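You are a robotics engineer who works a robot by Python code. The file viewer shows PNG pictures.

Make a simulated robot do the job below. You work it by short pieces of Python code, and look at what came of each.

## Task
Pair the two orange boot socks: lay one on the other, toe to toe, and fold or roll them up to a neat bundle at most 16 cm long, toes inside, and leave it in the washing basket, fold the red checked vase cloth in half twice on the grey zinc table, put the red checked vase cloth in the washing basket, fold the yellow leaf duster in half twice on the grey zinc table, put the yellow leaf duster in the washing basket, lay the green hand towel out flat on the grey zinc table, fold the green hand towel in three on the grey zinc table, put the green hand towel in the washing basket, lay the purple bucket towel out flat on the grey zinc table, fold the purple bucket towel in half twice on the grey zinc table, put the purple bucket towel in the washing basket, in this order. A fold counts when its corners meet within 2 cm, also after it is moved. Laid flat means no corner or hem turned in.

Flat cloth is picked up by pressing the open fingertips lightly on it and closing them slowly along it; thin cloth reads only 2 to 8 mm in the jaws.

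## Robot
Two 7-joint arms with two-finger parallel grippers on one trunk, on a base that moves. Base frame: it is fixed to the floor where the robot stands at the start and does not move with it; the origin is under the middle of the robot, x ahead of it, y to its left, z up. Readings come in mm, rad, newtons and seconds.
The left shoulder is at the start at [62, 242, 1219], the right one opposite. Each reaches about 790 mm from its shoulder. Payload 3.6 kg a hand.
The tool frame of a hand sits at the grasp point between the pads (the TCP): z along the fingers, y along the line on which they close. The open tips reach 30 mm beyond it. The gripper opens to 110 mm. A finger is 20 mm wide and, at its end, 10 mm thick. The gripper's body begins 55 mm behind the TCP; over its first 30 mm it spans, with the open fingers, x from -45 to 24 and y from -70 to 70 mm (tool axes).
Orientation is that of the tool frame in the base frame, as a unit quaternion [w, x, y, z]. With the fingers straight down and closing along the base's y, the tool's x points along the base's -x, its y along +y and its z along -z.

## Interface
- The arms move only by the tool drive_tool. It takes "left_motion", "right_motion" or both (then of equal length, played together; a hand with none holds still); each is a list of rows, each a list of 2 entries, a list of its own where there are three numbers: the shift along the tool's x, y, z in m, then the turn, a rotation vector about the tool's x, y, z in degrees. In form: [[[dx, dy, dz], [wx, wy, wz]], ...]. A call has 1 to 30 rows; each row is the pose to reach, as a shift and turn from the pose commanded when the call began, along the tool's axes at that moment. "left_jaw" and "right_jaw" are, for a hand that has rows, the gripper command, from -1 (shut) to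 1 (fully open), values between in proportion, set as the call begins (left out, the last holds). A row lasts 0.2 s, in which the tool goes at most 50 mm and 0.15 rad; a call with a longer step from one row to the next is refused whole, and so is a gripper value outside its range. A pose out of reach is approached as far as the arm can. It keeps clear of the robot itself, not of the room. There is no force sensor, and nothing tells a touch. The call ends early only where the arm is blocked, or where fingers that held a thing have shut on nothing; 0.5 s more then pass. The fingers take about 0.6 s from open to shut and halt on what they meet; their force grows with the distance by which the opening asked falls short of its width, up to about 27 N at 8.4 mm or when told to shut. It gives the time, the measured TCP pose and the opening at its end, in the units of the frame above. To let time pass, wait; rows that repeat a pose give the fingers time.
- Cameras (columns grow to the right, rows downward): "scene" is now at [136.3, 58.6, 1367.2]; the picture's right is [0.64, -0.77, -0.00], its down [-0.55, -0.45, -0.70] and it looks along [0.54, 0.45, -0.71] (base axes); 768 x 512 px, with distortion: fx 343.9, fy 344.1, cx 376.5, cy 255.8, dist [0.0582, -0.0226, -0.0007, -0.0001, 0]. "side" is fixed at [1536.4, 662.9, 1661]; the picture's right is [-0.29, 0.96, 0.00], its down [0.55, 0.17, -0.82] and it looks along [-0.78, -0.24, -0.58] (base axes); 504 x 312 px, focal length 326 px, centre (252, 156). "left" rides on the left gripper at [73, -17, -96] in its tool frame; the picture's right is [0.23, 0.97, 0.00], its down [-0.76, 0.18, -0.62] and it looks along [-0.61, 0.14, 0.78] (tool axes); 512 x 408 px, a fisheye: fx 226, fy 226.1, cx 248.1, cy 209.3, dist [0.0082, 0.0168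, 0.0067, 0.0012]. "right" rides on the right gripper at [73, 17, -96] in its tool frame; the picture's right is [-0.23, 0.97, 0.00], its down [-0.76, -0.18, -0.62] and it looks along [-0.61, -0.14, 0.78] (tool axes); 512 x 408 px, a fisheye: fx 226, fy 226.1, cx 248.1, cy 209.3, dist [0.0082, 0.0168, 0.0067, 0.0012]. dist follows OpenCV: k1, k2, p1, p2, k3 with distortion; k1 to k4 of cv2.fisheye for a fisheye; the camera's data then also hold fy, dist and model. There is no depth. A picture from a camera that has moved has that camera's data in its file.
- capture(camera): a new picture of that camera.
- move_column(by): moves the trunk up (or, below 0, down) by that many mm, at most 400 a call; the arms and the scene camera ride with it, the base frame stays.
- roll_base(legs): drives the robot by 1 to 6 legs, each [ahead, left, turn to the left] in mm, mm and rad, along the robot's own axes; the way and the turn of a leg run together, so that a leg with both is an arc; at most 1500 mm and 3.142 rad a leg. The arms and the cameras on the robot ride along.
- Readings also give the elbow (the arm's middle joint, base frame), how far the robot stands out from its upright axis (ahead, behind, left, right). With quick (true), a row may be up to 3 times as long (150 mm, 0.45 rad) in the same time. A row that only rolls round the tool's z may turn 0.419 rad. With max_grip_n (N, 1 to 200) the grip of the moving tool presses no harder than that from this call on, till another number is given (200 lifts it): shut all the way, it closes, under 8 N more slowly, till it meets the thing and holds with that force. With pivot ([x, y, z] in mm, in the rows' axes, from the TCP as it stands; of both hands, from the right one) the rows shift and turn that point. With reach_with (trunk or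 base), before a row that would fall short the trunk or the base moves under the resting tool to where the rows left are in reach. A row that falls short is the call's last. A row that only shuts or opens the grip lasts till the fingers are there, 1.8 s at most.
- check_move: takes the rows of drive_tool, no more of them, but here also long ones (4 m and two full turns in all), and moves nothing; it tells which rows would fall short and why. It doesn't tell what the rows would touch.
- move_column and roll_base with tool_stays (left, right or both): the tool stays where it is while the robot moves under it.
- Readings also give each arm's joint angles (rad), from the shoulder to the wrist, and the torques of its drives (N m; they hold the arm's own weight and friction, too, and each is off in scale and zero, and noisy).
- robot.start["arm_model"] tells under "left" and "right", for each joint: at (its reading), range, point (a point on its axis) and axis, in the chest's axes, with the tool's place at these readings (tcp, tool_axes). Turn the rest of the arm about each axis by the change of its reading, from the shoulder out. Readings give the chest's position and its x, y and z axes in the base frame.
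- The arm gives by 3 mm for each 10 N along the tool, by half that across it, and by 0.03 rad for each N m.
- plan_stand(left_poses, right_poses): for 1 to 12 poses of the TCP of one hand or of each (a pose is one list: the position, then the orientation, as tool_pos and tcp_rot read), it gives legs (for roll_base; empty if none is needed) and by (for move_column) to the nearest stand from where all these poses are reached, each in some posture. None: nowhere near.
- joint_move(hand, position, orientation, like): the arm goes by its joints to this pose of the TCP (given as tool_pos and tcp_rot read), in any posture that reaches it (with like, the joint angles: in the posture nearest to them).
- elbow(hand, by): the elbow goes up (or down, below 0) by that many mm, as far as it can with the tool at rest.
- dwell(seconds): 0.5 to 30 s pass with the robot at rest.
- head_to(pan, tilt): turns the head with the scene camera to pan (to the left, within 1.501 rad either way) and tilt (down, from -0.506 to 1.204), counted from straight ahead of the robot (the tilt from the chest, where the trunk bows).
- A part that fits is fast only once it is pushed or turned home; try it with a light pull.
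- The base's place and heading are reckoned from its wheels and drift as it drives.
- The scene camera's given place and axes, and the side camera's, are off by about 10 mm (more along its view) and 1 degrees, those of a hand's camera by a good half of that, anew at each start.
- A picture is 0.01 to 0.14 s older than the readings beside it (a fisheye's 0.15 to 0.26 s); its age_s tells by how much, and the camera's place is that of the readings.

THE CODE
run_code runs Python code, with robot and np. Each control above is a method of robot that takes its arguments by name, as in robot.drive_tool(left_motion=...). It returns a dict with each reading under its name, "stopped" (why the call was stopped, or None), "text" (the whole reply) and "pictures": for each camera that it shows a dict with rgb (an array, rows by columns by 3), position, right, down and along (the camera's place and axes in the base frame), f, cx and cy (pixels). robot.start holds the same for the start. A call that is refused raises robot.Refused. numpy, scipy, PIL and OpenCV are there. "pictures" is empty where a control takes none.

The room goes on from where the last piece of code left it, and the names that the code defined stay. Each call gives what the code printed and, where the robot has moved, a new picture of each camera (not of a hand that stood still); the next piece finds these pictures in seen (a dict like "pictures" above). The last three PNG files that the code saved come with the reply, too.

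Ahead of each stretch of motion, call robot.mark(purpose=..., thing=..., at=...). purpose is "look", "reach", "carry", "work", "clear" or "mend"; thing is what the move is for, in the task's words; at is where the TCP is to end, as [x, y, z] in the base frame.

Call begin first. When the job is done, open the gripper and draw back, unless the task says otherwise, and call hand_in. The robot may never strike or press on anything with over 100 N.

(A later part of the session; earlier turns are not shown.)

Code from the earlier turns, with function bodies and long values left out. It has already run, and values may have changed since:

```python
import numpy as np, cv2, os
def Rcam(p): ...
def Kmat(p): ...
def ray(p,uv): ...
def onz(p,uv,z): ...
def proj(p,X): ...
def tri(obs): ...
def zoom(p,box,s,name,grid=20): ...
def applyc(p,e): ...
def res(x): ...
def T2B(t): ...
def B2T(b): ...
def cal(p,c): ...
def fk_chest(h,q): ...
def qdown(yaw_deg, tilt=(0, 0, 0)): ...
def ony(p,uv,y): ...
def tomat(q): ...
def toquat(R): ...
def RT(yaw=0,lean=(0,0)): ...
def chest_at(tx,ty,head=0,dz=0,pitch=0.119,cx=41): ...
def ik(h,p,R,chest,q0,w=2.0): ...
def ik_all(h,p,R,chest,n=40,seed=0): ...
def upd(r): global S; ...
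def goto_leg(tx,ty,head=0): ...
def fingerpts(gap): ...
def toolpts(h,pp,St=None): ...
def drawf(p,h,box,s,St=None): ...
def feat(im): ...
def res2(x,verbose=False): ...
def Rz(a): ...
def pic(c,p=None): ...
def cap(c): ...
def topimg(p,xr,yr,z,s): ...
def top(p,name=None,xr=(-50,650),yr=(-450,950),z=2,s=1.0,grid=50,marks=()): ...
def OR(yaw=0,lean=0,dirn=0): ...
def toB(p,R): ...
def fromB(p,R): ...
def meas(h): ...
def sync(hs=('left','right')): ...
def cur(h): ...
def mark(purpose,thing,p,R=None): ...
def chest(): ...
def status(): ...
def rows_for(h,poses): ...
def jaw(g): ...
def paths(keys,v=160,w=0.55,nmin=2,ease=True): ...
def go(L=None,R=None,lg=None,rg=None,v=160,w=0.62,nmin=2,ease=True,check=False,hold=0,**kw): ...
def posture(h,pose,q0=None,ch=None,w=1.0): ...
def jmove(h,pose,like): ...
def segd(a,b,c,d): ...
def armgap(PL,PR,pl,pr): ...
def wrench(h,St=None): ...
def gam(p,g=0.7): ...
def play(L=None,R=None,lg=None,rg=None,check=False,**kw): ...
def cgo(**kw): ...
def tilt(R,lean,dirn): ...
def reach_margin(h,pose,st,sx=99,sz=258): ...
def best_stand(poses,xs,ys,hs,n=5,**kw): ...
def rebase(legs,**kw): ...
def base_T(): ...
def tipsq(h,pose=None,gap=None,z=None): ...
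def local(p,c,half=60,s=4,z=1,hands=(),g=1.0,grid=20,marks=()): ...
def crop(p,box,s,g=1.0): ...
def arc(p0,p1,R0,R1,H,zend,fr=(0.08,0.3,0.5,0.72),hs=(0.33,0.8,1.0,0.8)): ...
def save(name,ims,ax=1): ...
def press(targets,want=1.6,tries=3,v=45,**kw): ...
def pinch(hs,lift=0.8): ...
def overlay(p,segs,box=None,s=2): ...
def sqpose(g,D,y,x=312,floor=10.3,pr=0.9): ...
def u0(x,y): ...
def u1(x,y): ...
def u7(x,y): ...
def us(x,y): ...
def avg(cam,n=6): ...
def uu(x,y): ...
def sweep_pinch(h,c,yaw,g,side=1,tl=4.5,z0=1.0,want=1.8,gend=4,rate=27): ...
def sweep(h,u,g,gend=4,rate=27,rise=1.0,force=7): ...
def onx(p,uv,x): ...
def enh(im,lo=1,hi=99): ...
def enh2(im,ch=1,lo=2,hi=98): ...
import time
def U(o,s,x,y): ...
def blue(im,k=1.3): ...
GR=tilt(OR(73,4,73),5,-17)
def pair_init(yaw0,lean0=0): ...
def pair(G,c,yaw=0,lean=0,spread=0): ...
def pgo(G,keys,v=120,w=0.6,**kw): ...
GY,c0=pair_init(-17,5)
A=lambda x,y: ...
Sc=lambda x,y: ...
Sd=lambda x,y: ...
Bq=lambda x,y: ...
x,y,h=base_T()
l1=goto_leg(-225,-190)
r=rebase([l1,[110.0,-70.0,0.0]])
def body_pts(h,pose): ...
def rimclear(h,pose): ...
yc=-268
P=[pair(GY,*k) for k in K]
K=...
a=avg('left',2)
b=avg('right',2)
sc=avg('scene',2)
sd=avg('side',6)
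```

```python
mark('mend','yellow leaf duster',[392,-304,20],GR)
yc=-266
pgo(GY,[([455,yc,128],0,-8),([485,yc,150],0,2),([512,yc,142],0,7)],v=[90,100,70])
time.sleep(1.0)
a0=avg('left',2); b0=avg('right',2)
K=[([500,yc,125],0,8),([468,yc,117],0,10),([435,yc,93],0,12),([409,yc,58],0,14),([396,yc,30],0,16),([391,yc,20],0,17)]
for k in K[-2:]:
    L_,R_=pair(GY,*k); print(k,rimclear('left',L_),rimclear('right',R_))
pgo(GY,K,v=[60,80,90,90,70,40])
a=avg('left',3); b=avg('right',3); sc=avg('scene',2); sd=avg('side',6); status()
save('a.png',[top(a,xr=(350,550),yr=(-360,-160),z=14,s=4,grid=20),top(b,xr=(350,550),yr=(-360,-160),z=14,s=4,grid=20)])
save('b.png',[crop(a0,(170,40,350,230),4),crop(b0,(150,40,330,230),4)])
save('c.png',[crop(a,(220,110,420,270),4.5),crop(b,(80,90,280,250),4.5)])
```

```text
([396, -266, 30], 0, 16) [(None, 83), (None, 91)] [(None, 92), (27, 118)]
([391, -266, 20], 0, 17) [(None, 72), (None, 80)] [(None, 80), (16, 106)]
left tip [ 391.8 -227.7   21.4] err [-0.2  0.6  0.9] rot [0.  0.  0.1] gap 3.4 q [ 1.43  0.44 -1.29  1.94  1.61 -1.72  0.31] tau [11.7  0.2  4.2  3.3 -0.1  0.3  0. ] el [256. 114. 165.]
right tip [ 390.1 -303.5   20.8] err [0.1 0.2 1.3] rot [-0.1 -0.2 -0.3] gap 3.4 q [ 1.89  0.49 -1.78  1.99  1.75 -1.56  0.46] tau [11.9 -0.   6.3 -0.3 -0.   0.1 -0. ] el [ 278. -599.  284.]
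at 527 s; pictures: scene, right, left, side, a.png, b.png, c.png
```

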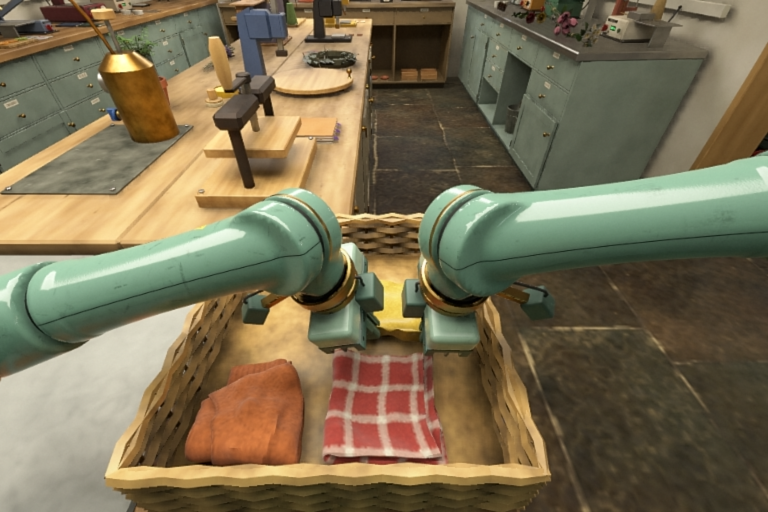

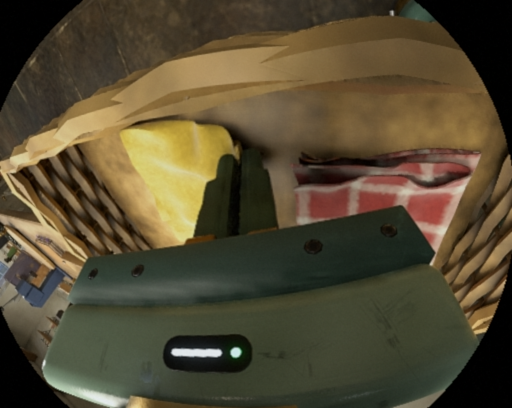

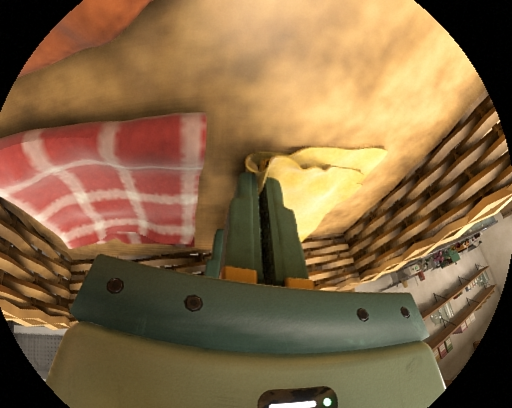

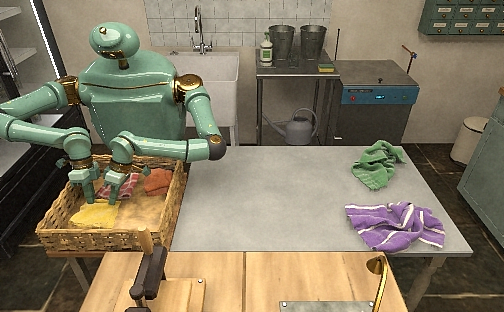

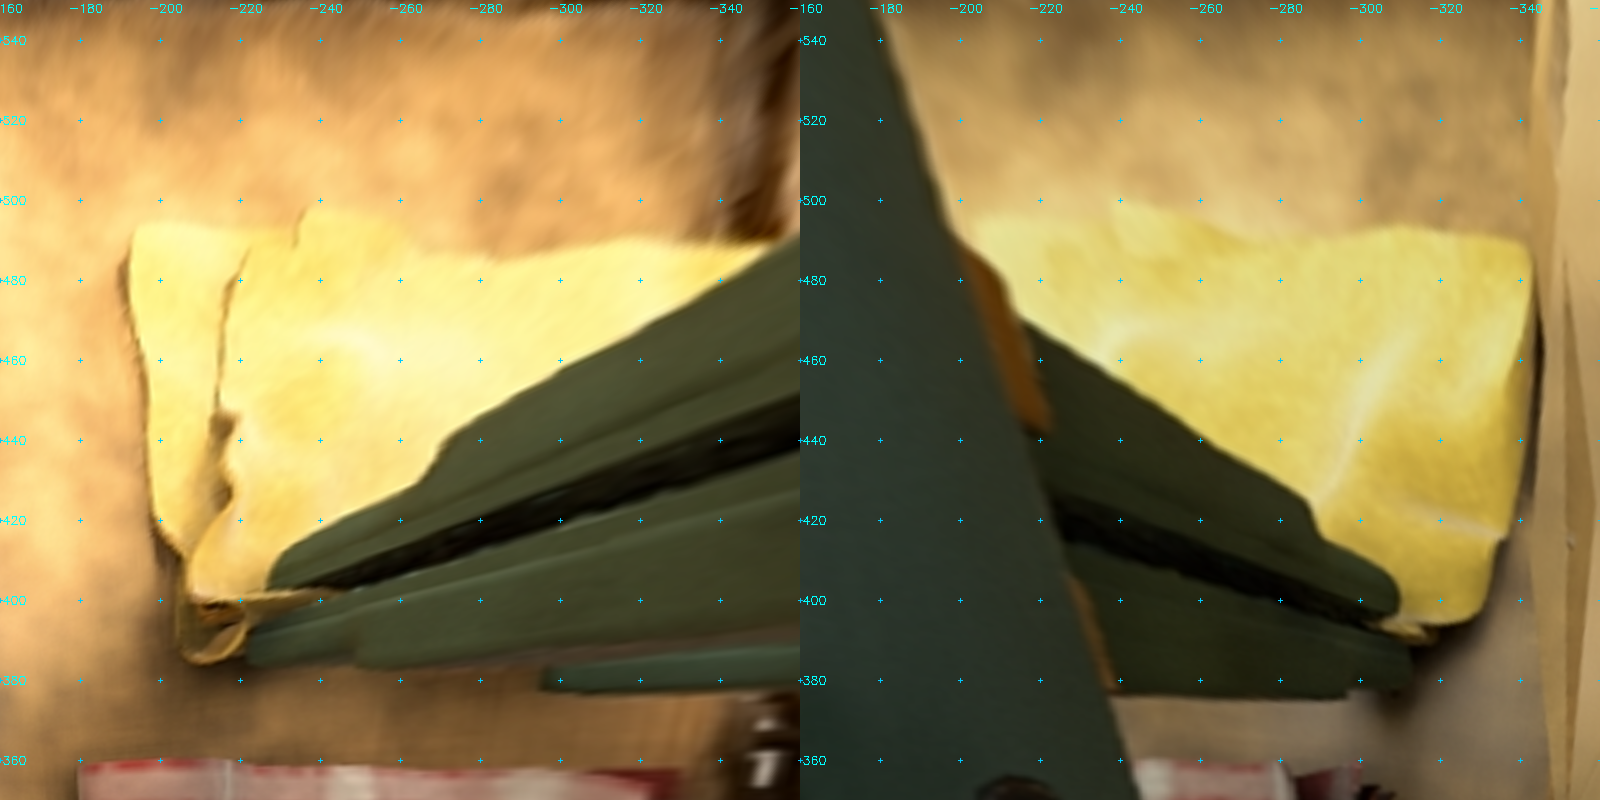

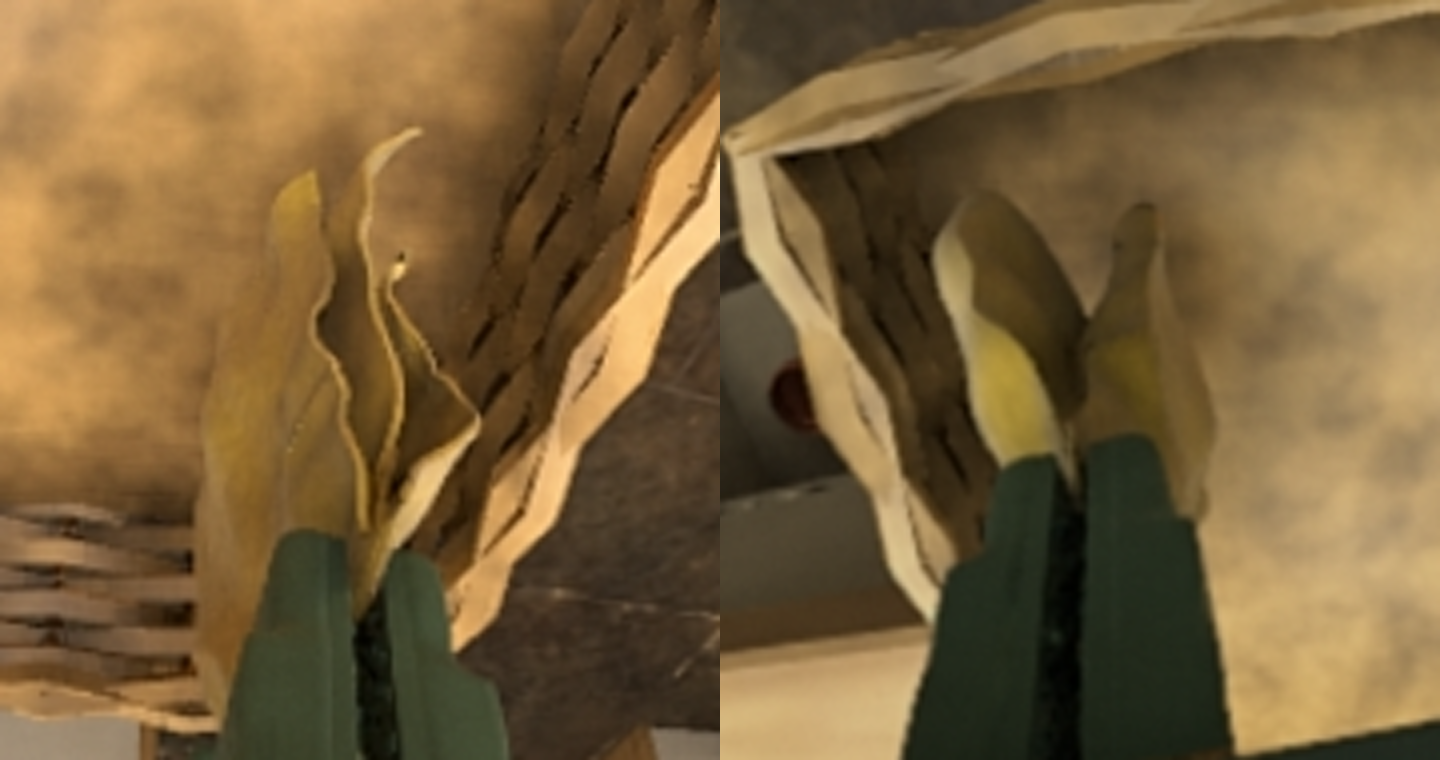

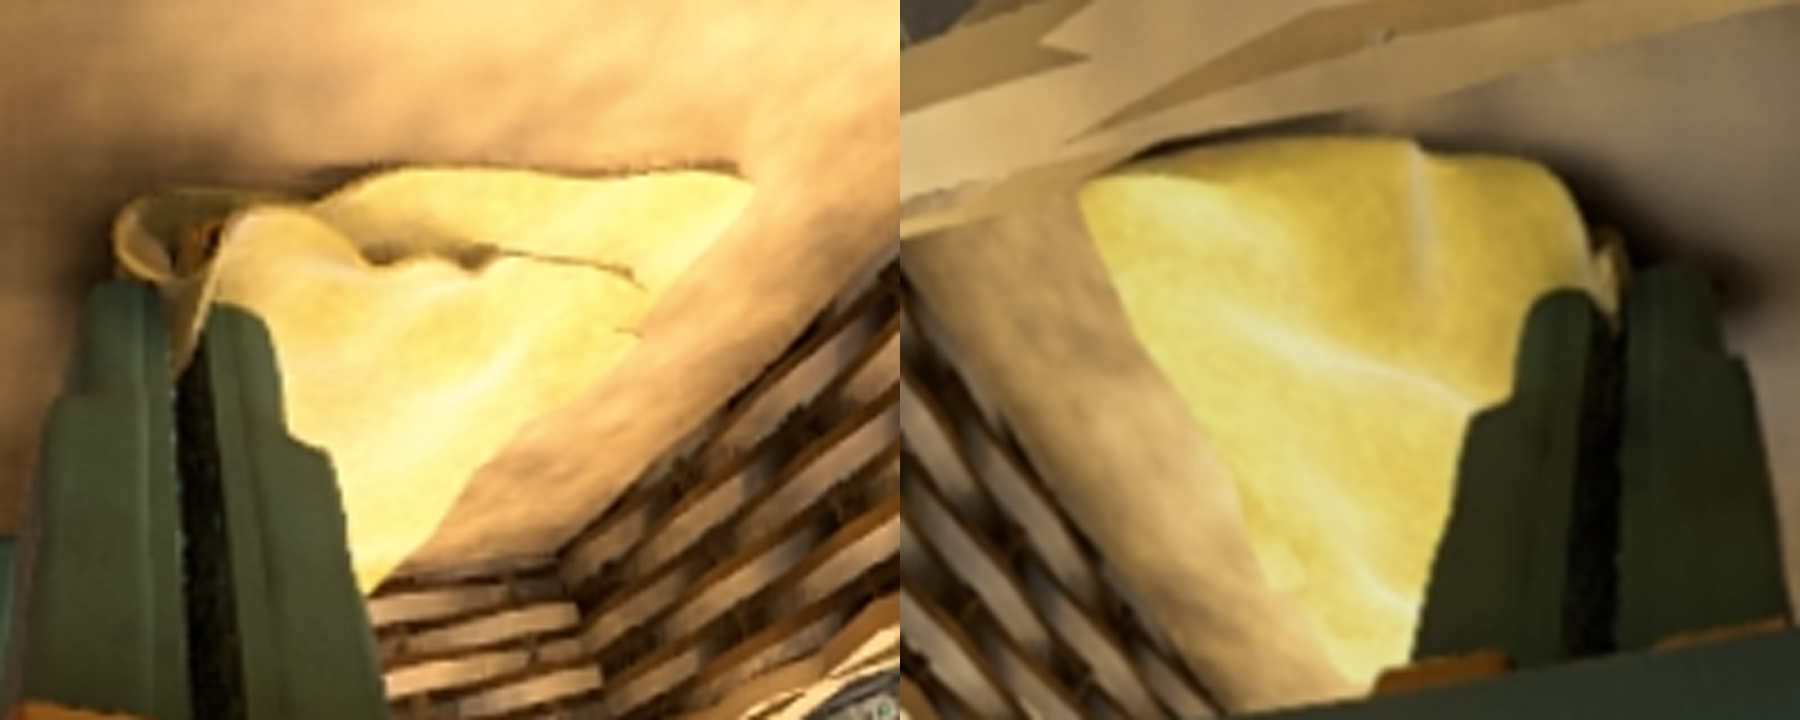

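```python
pL,RL=cur('left'); pR,RR=cur('right')
play(L=[(pL+[0,0,2],RL)],R=[(pR+[0,0,2],RR)],lg=24,rg=24,max_grip_n=200)
QL=OR(-90,16,-90); TP=OR(180)
mark('mend','yellow leaf duster',[478,-328,45],TP)
Lp=[(pL+[-4,2,30],tilt(OR(-90,18,-90),12,0)),([420,-205,68],tilt(QL,5,0)),([468,-198,62],QL),([478,-200,48],QL)]
Rp=[(pR+[-4,0,30],tilt(OR(90,4,90),12,0)),([420,-318,72],OR(112,4,30)),([468,-328,66],OR(165)),([478,-328,52],TP)]
for l_,r_ in zip(Lp,Rp): print(rimclear('left',(np.array(l_[0]),l_[1])),rimclear('right',(np.array(r_[0]),r_[1])))
cgo(L=Lp,R=Rp,v=[80,130,130,80],w=0.7)
a=avg('left',3); b=avg('right',3); sc=avg('scene',3); status()
save('a.png',[top(a,xr=(350,550),yr=(-360,-160),z=14,s=4,grid=20),top(b,xr=(350,550),yr=(-360,-160),z=14,s=4,grid=20)])
im=local(a,(480,-220),half=50,s=8,z=13)
save('b.png',[im,blue(im)])
save('c.png',[top(sc,xr=(350,550),yr=(-360,-160),z=14,s=4,grid=20),crop(b,(110,80,330,260),4.5)])
```

```text
[(None, 109), (None, 114)] [(None, 117), (51, 142)]
[(None, 137), (None, 142)] [(59, 152), (86, 178)]
[(None, 137), (None, 140)] [(58, 151), (83, 176)]
[(None, 123), (None, 126)] [(44, 137), (69, 162)]
left tip [ 477.9 -199.6   48.5] err [-0.1  0.4  0.5] rot [-0.  -0.  -0.2] gap 24.4 q [ 1.59  0.29 -1.23  1.28  2.08 -1.89 -0.04] tau [15.3  0.6  4.7  3.1  0.   0.4  0.2] el [281.  68. 209.]
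right tip [ 477.7 -327.7   52.1] err [-0.3  0.3  0.1] rot [-0.1 -0.1  0. ] gap 23.4 q [ 1.73  0.32 -1.43  1.3   2.18 -2.06 -1.47] tau [16.4  0.4  7.6  0.3 -0.2  0.1  0. ] el [ 293. -550.  246.]
at 531 s; pictures: scene, right, left, side, a.png, b.png, c.png
```

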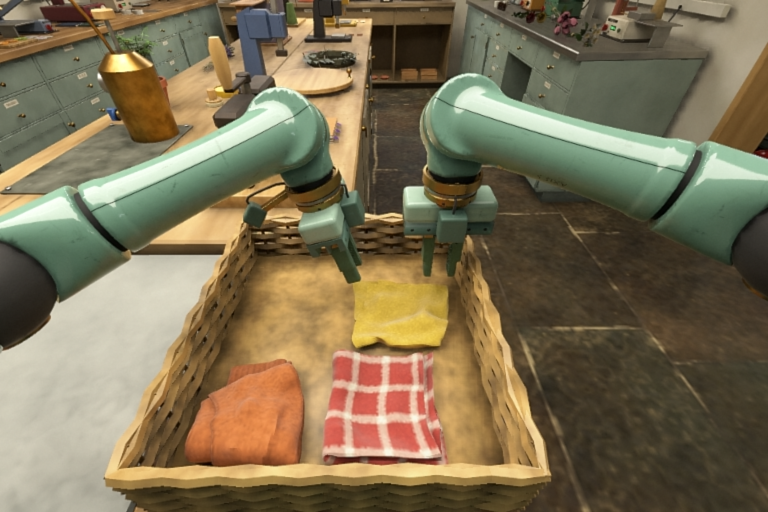

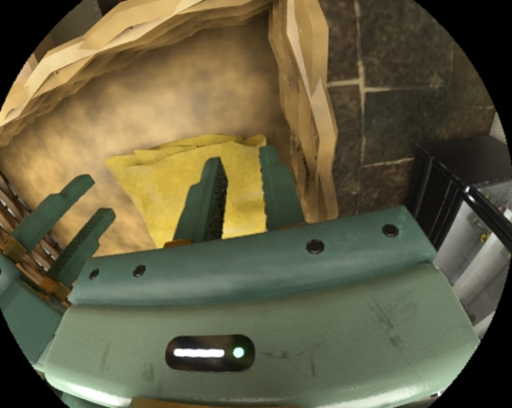

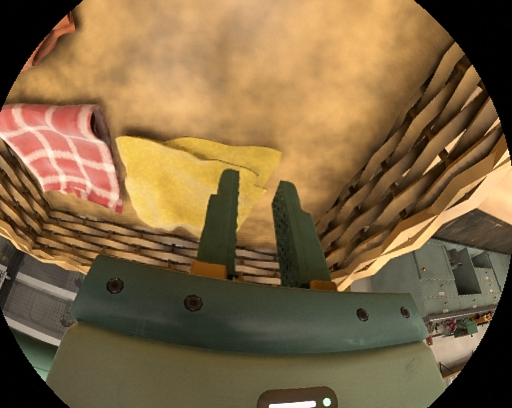

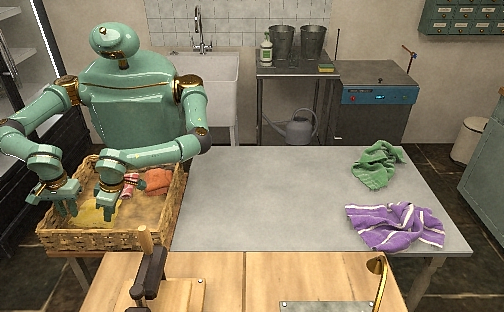

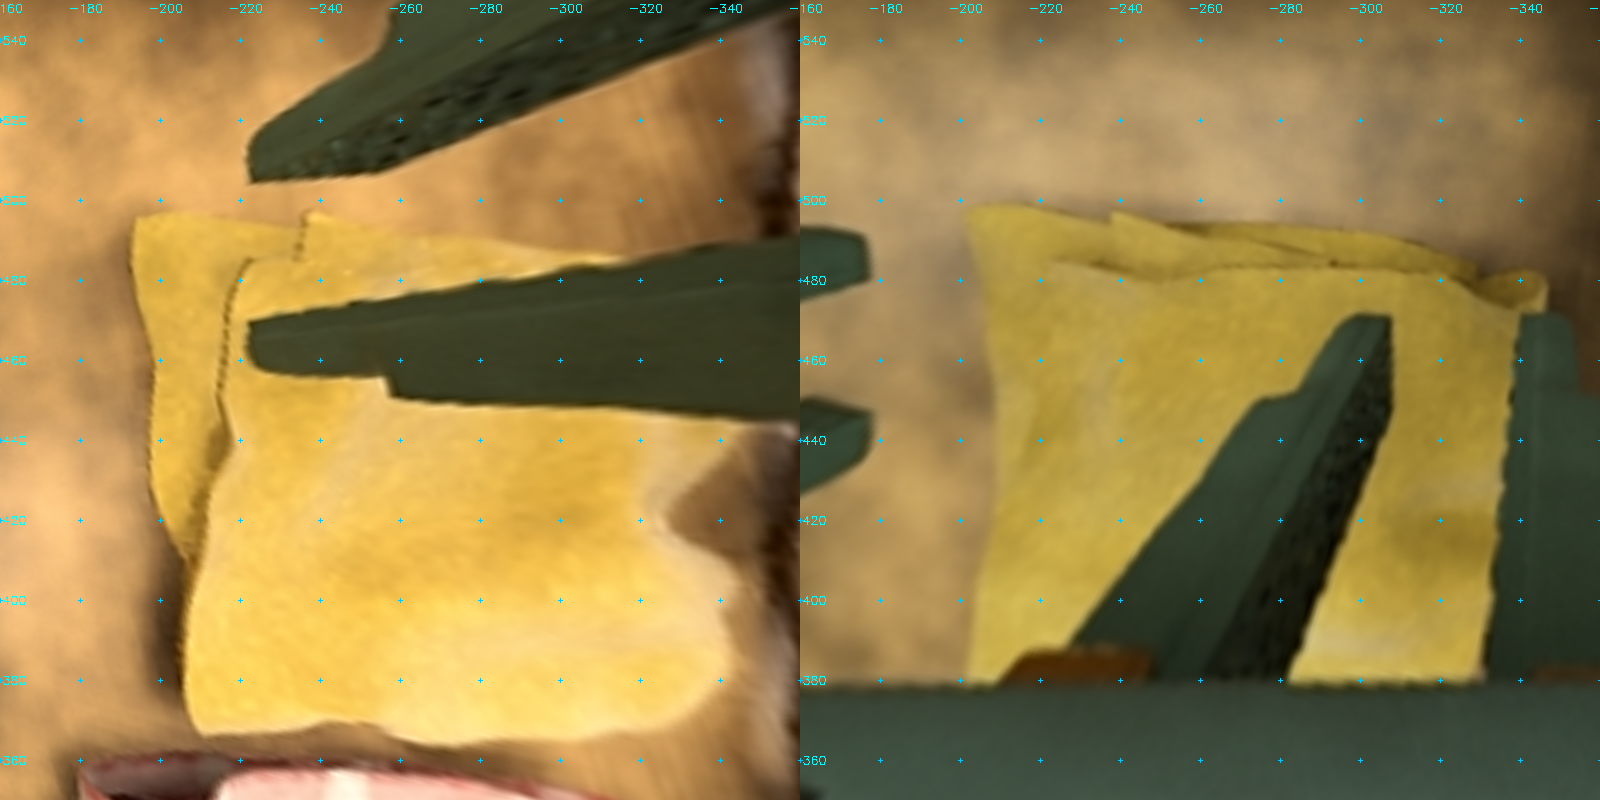

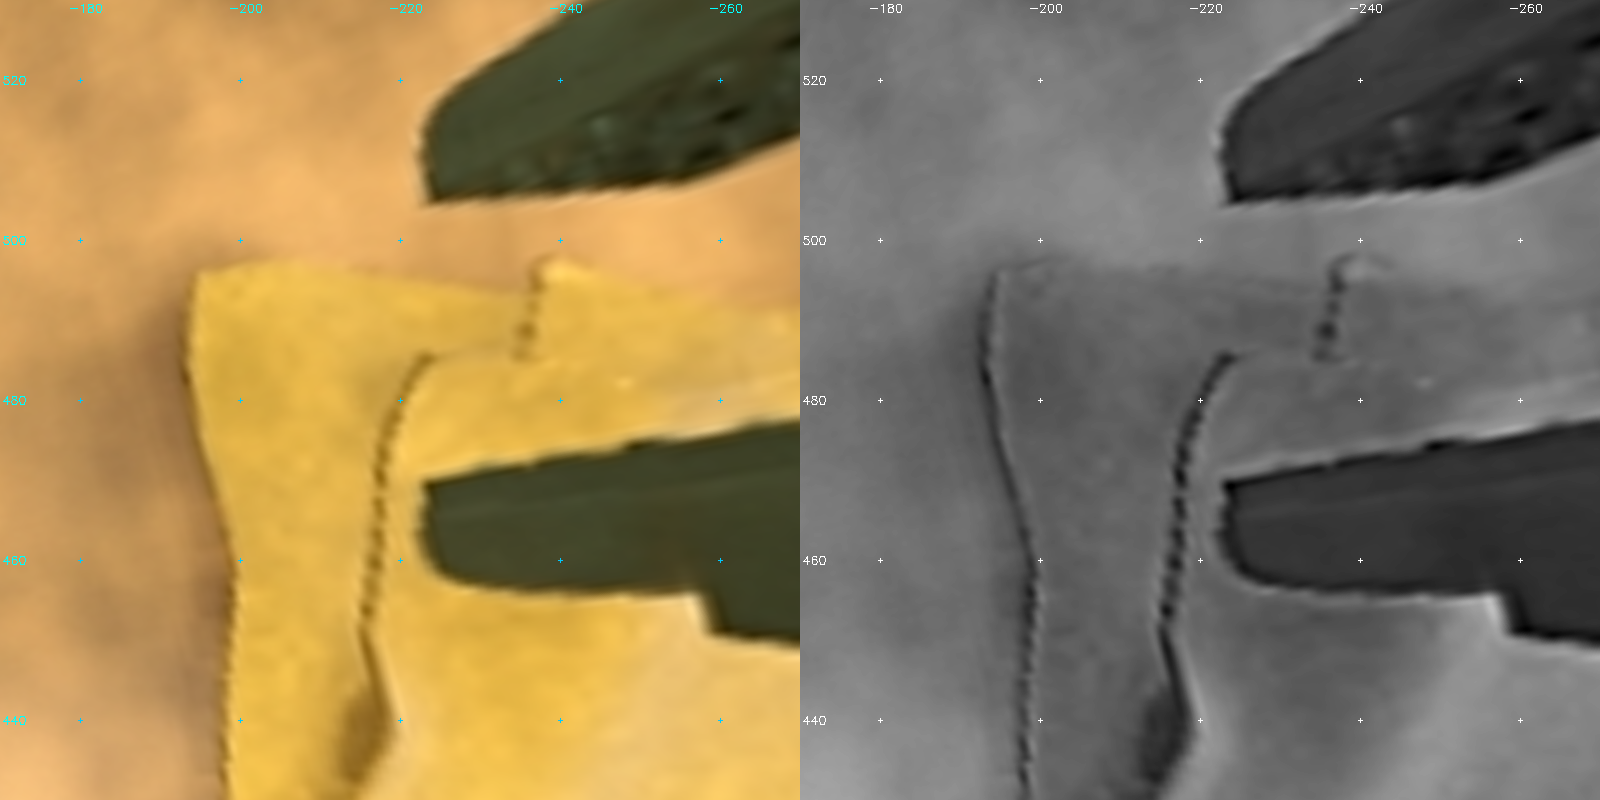

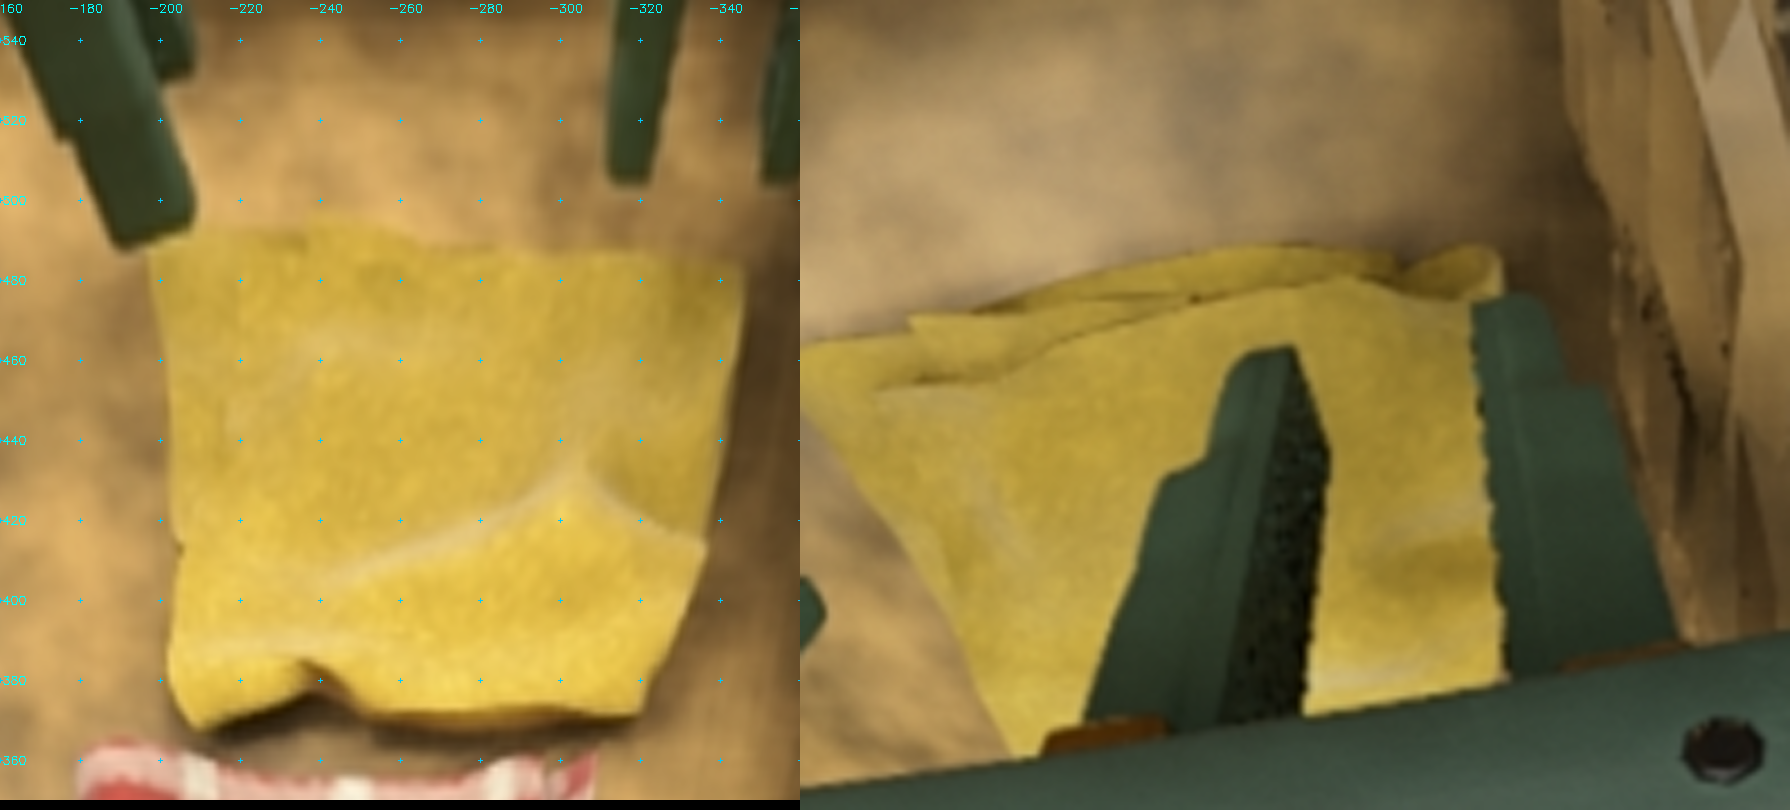

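```python
WR=tilt(OR(88,3,88),3,0); QL=OR(-90,22,-90)
mark('mend','yellow leaf duster',[498,-298,14],WR)
Lp=[([488,-202,48],OR(-90,18,-90)),([495,-212,44],QL),([498,-222,36],QL)]
Rp=[([488,-318,52],OR(140)),([497,-302,44],OR(95,2,88)),([498.5,-298,28],WR)]
for l_,r_ in zip(Lp,Rp): print(rimclear('left',(np.array(l_[0]),l_[1])),rimclear('right',(np.array(r_[0]),r_[1])))
print(rimclear('right',(np.array([498,-318,13.]),WR)),rimclear('left',(np.array([498,-240,18.]),QL)))
cgo(L=Lp,R=Rp,lg=6,rg=6,v=[100,100,60],w=0.7)
a=avg('left',3); b=avg('right',4); status()
im=local(b,(480,-300),half=50,s=8,z=13,hands=('right',))
save('a.png',[im,local(a,(480,-230),half=50,s=8,z=14,hands=('left',))])
```

```text
[(28, 121), (None, 122)] [(44, 137), (69, 162)]
[(21, 114), (None, 109)] [(35, 128), (58, 150)]
[(13, 106), (None, 101)] [(21, 108), (38, 130)]
[(6, 93), (25, 115)] [(-5, 88), (None, 83)]
left tip [ 497.2 -221.1   35.7] err [-0.8  0.9 -0.3] rot [-0.  0.  0.] gap 7.0 q [ 1.53  0.23 -1.17  1.15  2.02 -1.79 -0.18] tau [16.1  0.4  4.   4.1  0.1  0.5  0.1] el [282.  50. 194.]
right tip [ 498.4 -297.3   28.6] err [-0.1  0.7  0.6] rot [-0.  -0.3 -0.2] gap 7.0 q [ 1.84  0.26 -1.7   1.21  2.15 -1.68 -0.06] tau [16.8  0.5  7.3 -1.  -0.2  0.1 -0. ] el [ 297. -528.  272.]
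at 534 s; pictures: scene, right, left, side, a.png
```

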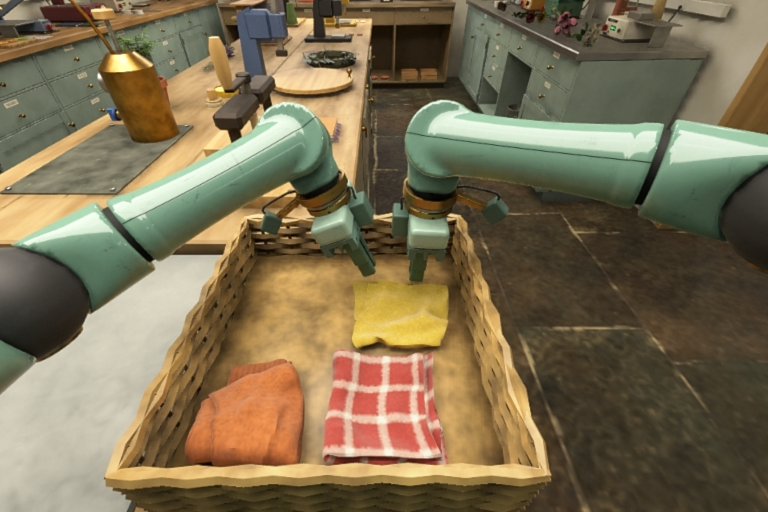

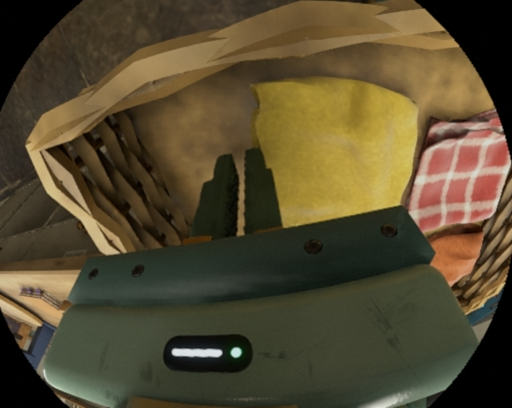

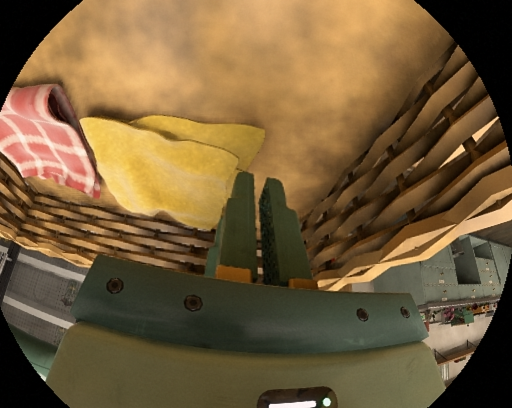

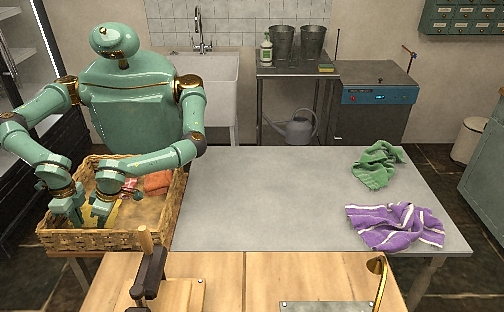

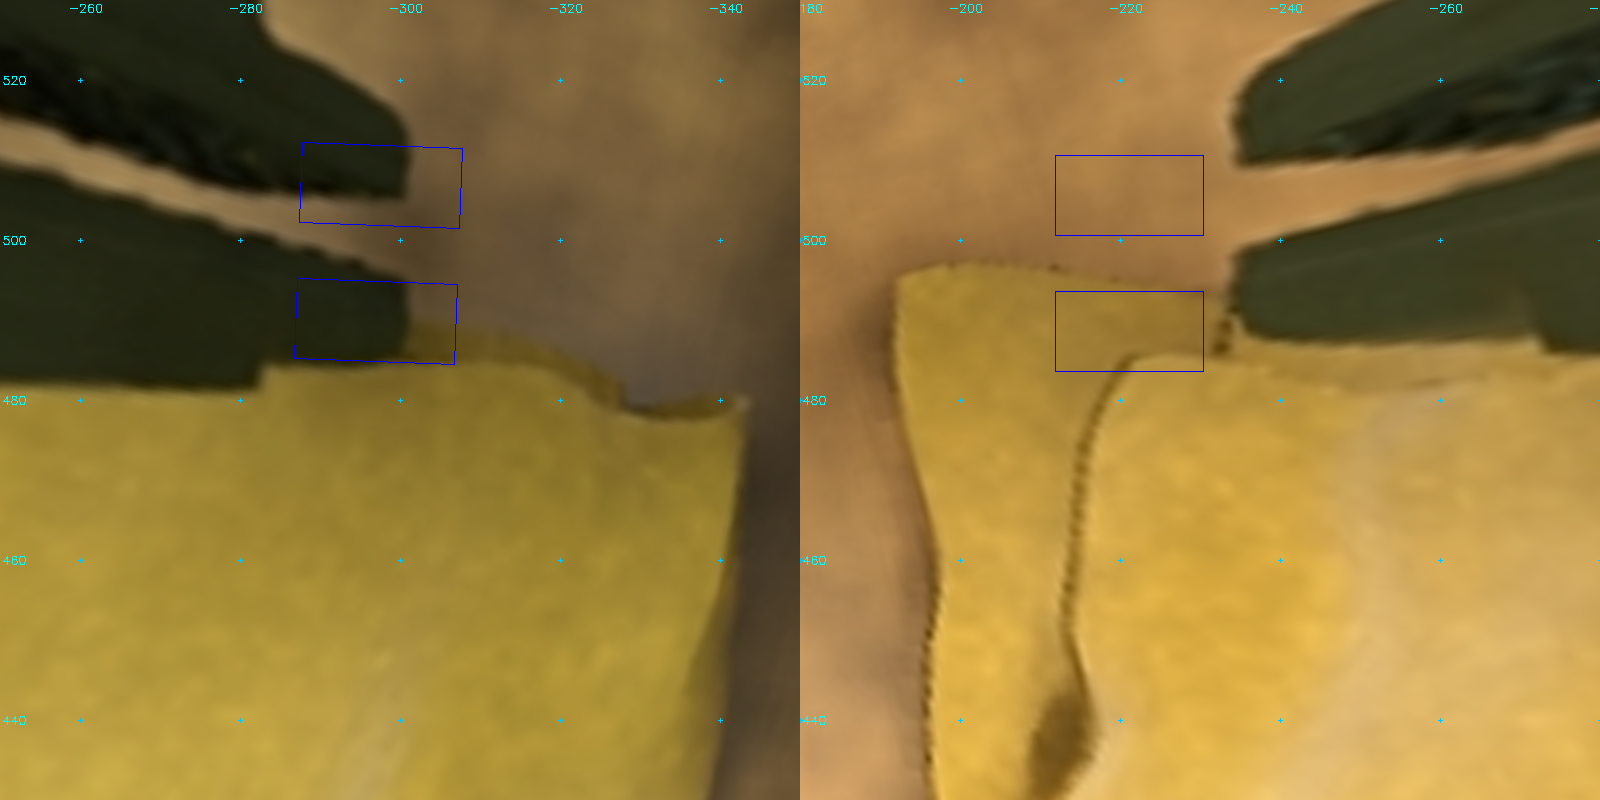

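```python
sync(['right'])
go(R=[([499,-297,15.5],WR),([494.5,-297,15.2],WR)],v=[40,20])
press({'right':([494.5,-297],11.6,WR)},want=1.4,tries=2)
a0=avg('left',2); b0=avg('right',2)
pr=cur('right')[0].copy()
go(R=[(pr+[-0.5,-18,0],WR)],v=22)
a=avg('left',3); b=avg('right',3); status()
save('a.png',[local(b0,(470,-300),half=50,s=8,z=13),local(b,(470,-300),half=50,s=8,z=13)])
save('b.png',[local(a0,(470,-230),half=50,s=8,z=14),local(a,(470,-230),half=50,s=8,z=14)])
```

```text
z {'right': 11.6} give {'right': 3.3}
z {'right': 13.5} give {'right': 1.5}
left tip [ 497.7 -221.1   36.1] err [-0.3  0.9  0.1] rot [-0.  -0.1  0.1] gap 7.0 q [ 1.53  0.23 -1.17  1.15  2.02 -1.79 -0.18] tau [16.4  0.1  4.   4.   0.2  0.4  0.1] el [282.  50. 194.]
right tip [ 493.7 -314.3   14.4] err [-0.3  0.7  0.9] rot [0.1 0.3 0.2] gap 7.0 q [ 1.81  0.31 -1.7   1.26  2.13 -1.66 -0.08] tau [14.7  0.7  5.4 -0.9 -0.4 -0.2 -0.1] el [ 295. -544.  264.]
at 538 s; pictures: scene, right, side, a.png, b.png
```

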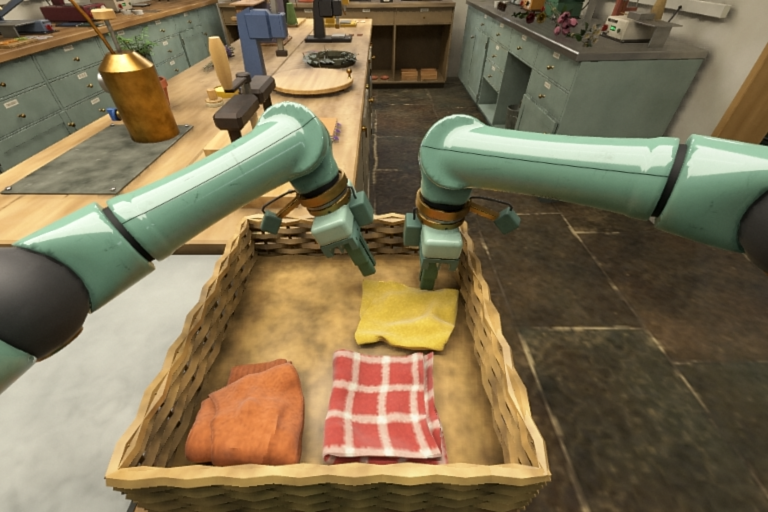

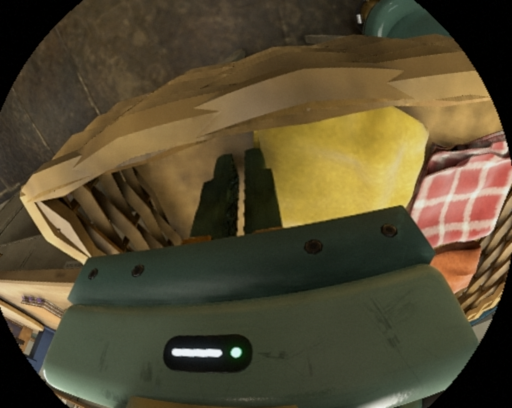

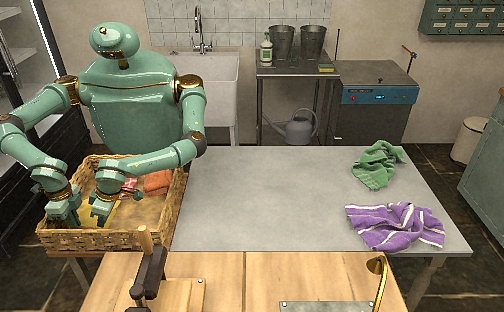

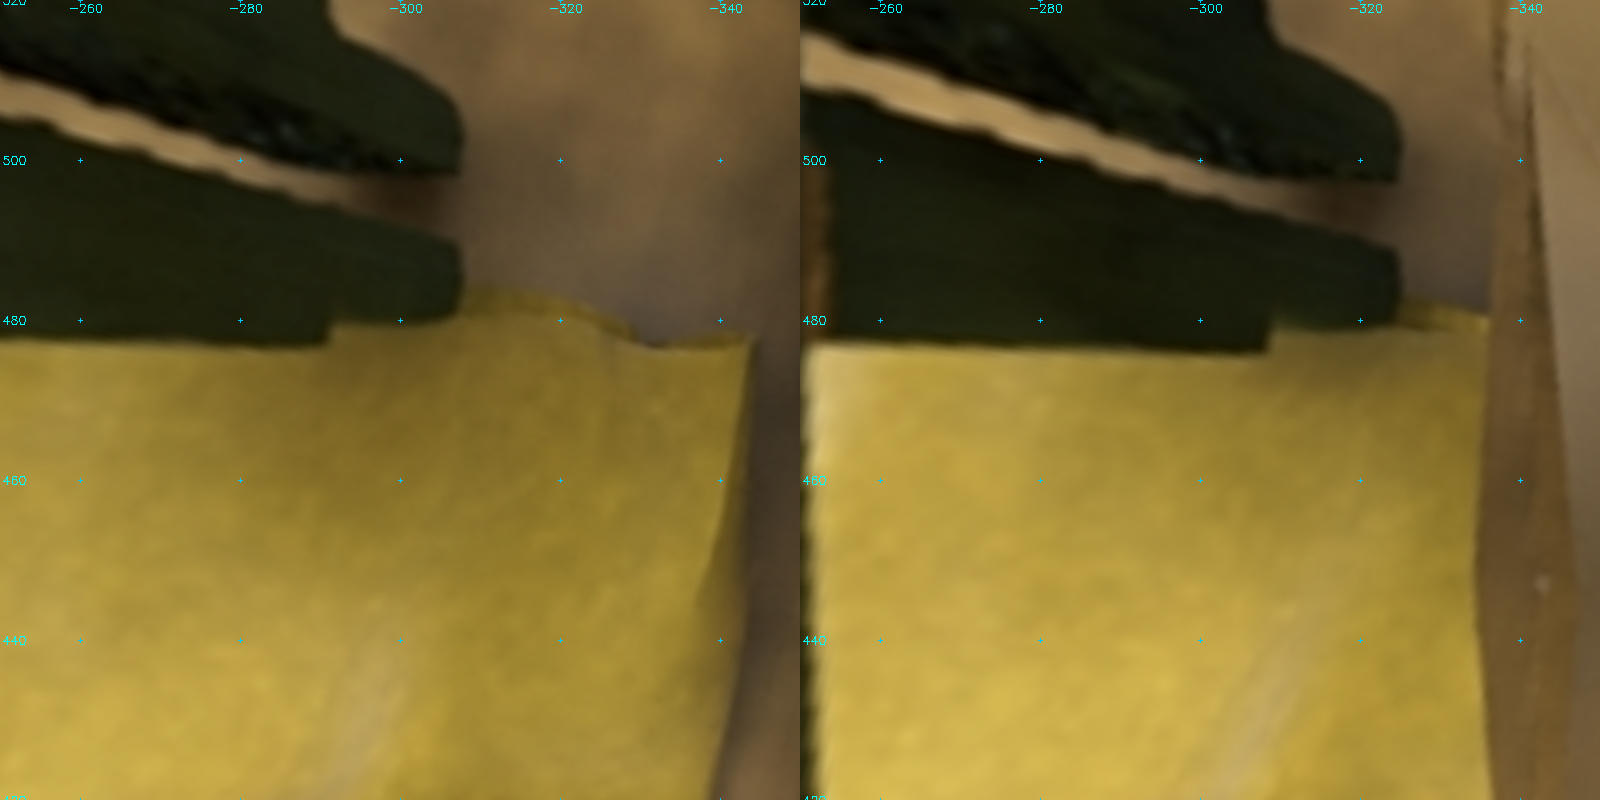

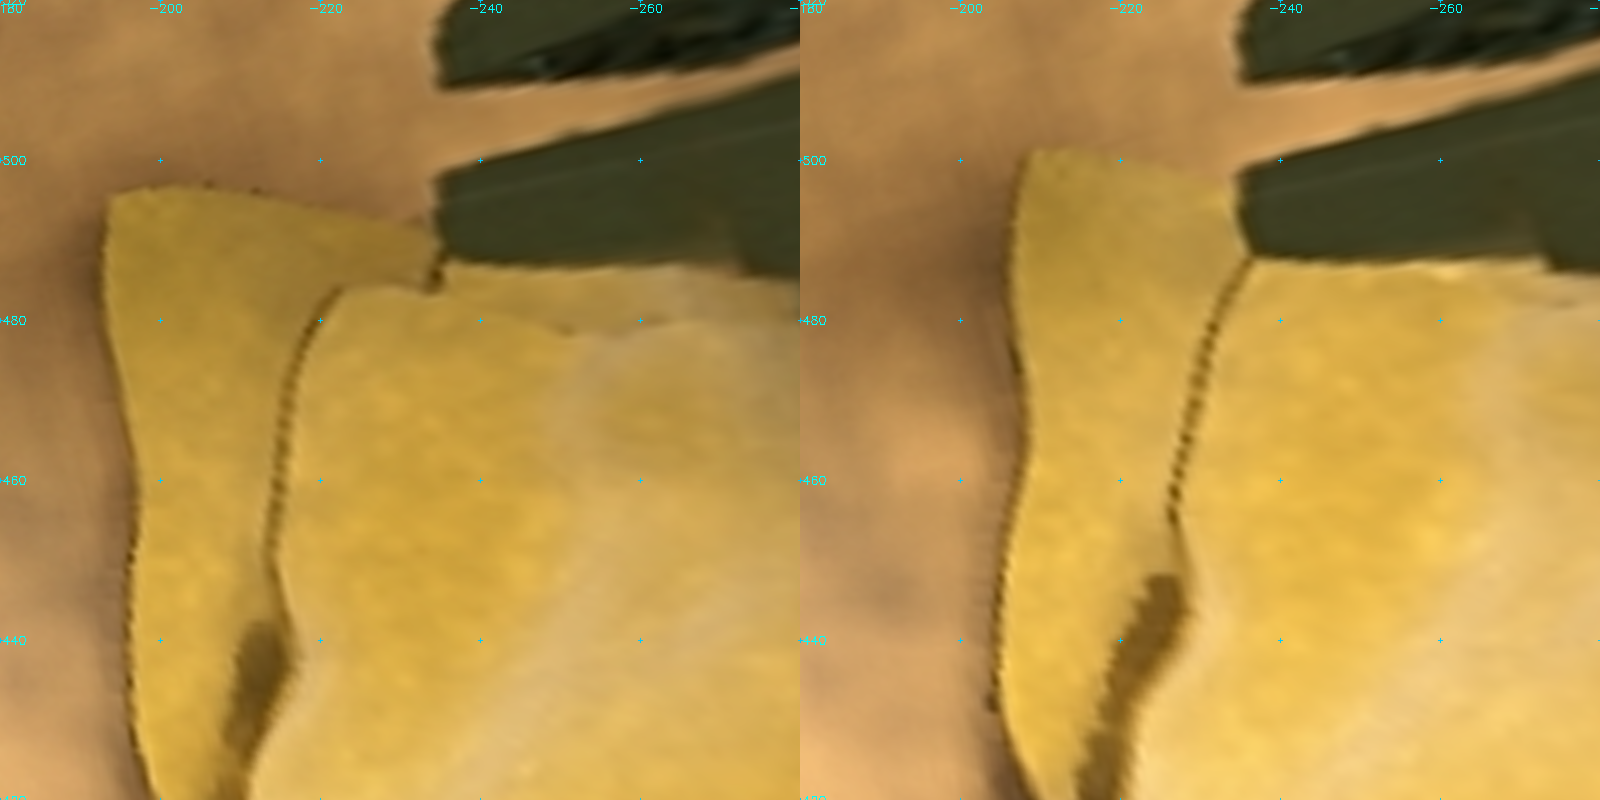

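```python
QL=tilt(OR(-90,31,-90),15,0)
def low_pt(R,gap,side,t=5.5):
    s=np.sign(R[:,1]@side); return R@np.array([10,s*(gap/2+t),0])
off=low_pt(QL,7,np.array([-1,0,0])); print(off)
tg=np.array([494,-258,14.5])-off; print(tg,rimclear('left',(tg,QL)),rimclear('left',(tg+[0,32,0],QL)))
def mind(pl,pr):
    A_=np.vstack(body_pts('left',pl)); B_=np.vstack(body_pts('right',pr)); return np.linalg.norm(A_[:,None]-B_[None],axis=2).min()
print(mind((tg,QL),cur('right')))
mark('mend','yellow leaf duster',tg,QL)
pr=cur('right')[0].copy()
cgo(L=[(tg+[0,14,17],tilt(OR(-90,28,-90),11,0)),(tg+[0,2,13],QL)],R=[(pr+[1,0,0],WR),(pr+[2,0,0],WR)],v=60)
a=avg('left',4); status()
im=local(a,(480,-245),half=50,s=8,z=15,marks=[meas('left')[0]+off])
save('a.png',[im,crop(a,(170,110,300,240),6)])
```

```text
[-7.36031581  8.57167301 -7.30425719]
[ 501.36031581 -266.57167301   21.80425719] [(4, 64), (None, 53)] [(4, 64), (None, 53)]
11.734694937367856
left tip [ 501.3 -264.2   35.3] err [-0.   0.3  0.5] rot [ 0.2  0.1 -0.1] gap 7.0 q [ 1.4   0.27 -1.11  1.39  1.68 -1.48 -0.26] tau [15.2 -0.7  4.4  4.6  0.   0.6 -0. ] el [270.  64. 156.]
right tip [ 495.1 -315.5   13.5] err [-0.9 -0.5 -0. ] rot [-0.1  0.2  0.2] gap 7.0 q [ 1.81  0.31 -1.7   1.25  2.13 -1.67 -0.08] tau [16.  -0.4  6.7 -0.9 -0.3  0.  -0. ] el [ 295. -544.  263.]
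at 540 s; pictures: scene, left, side, a.png
```

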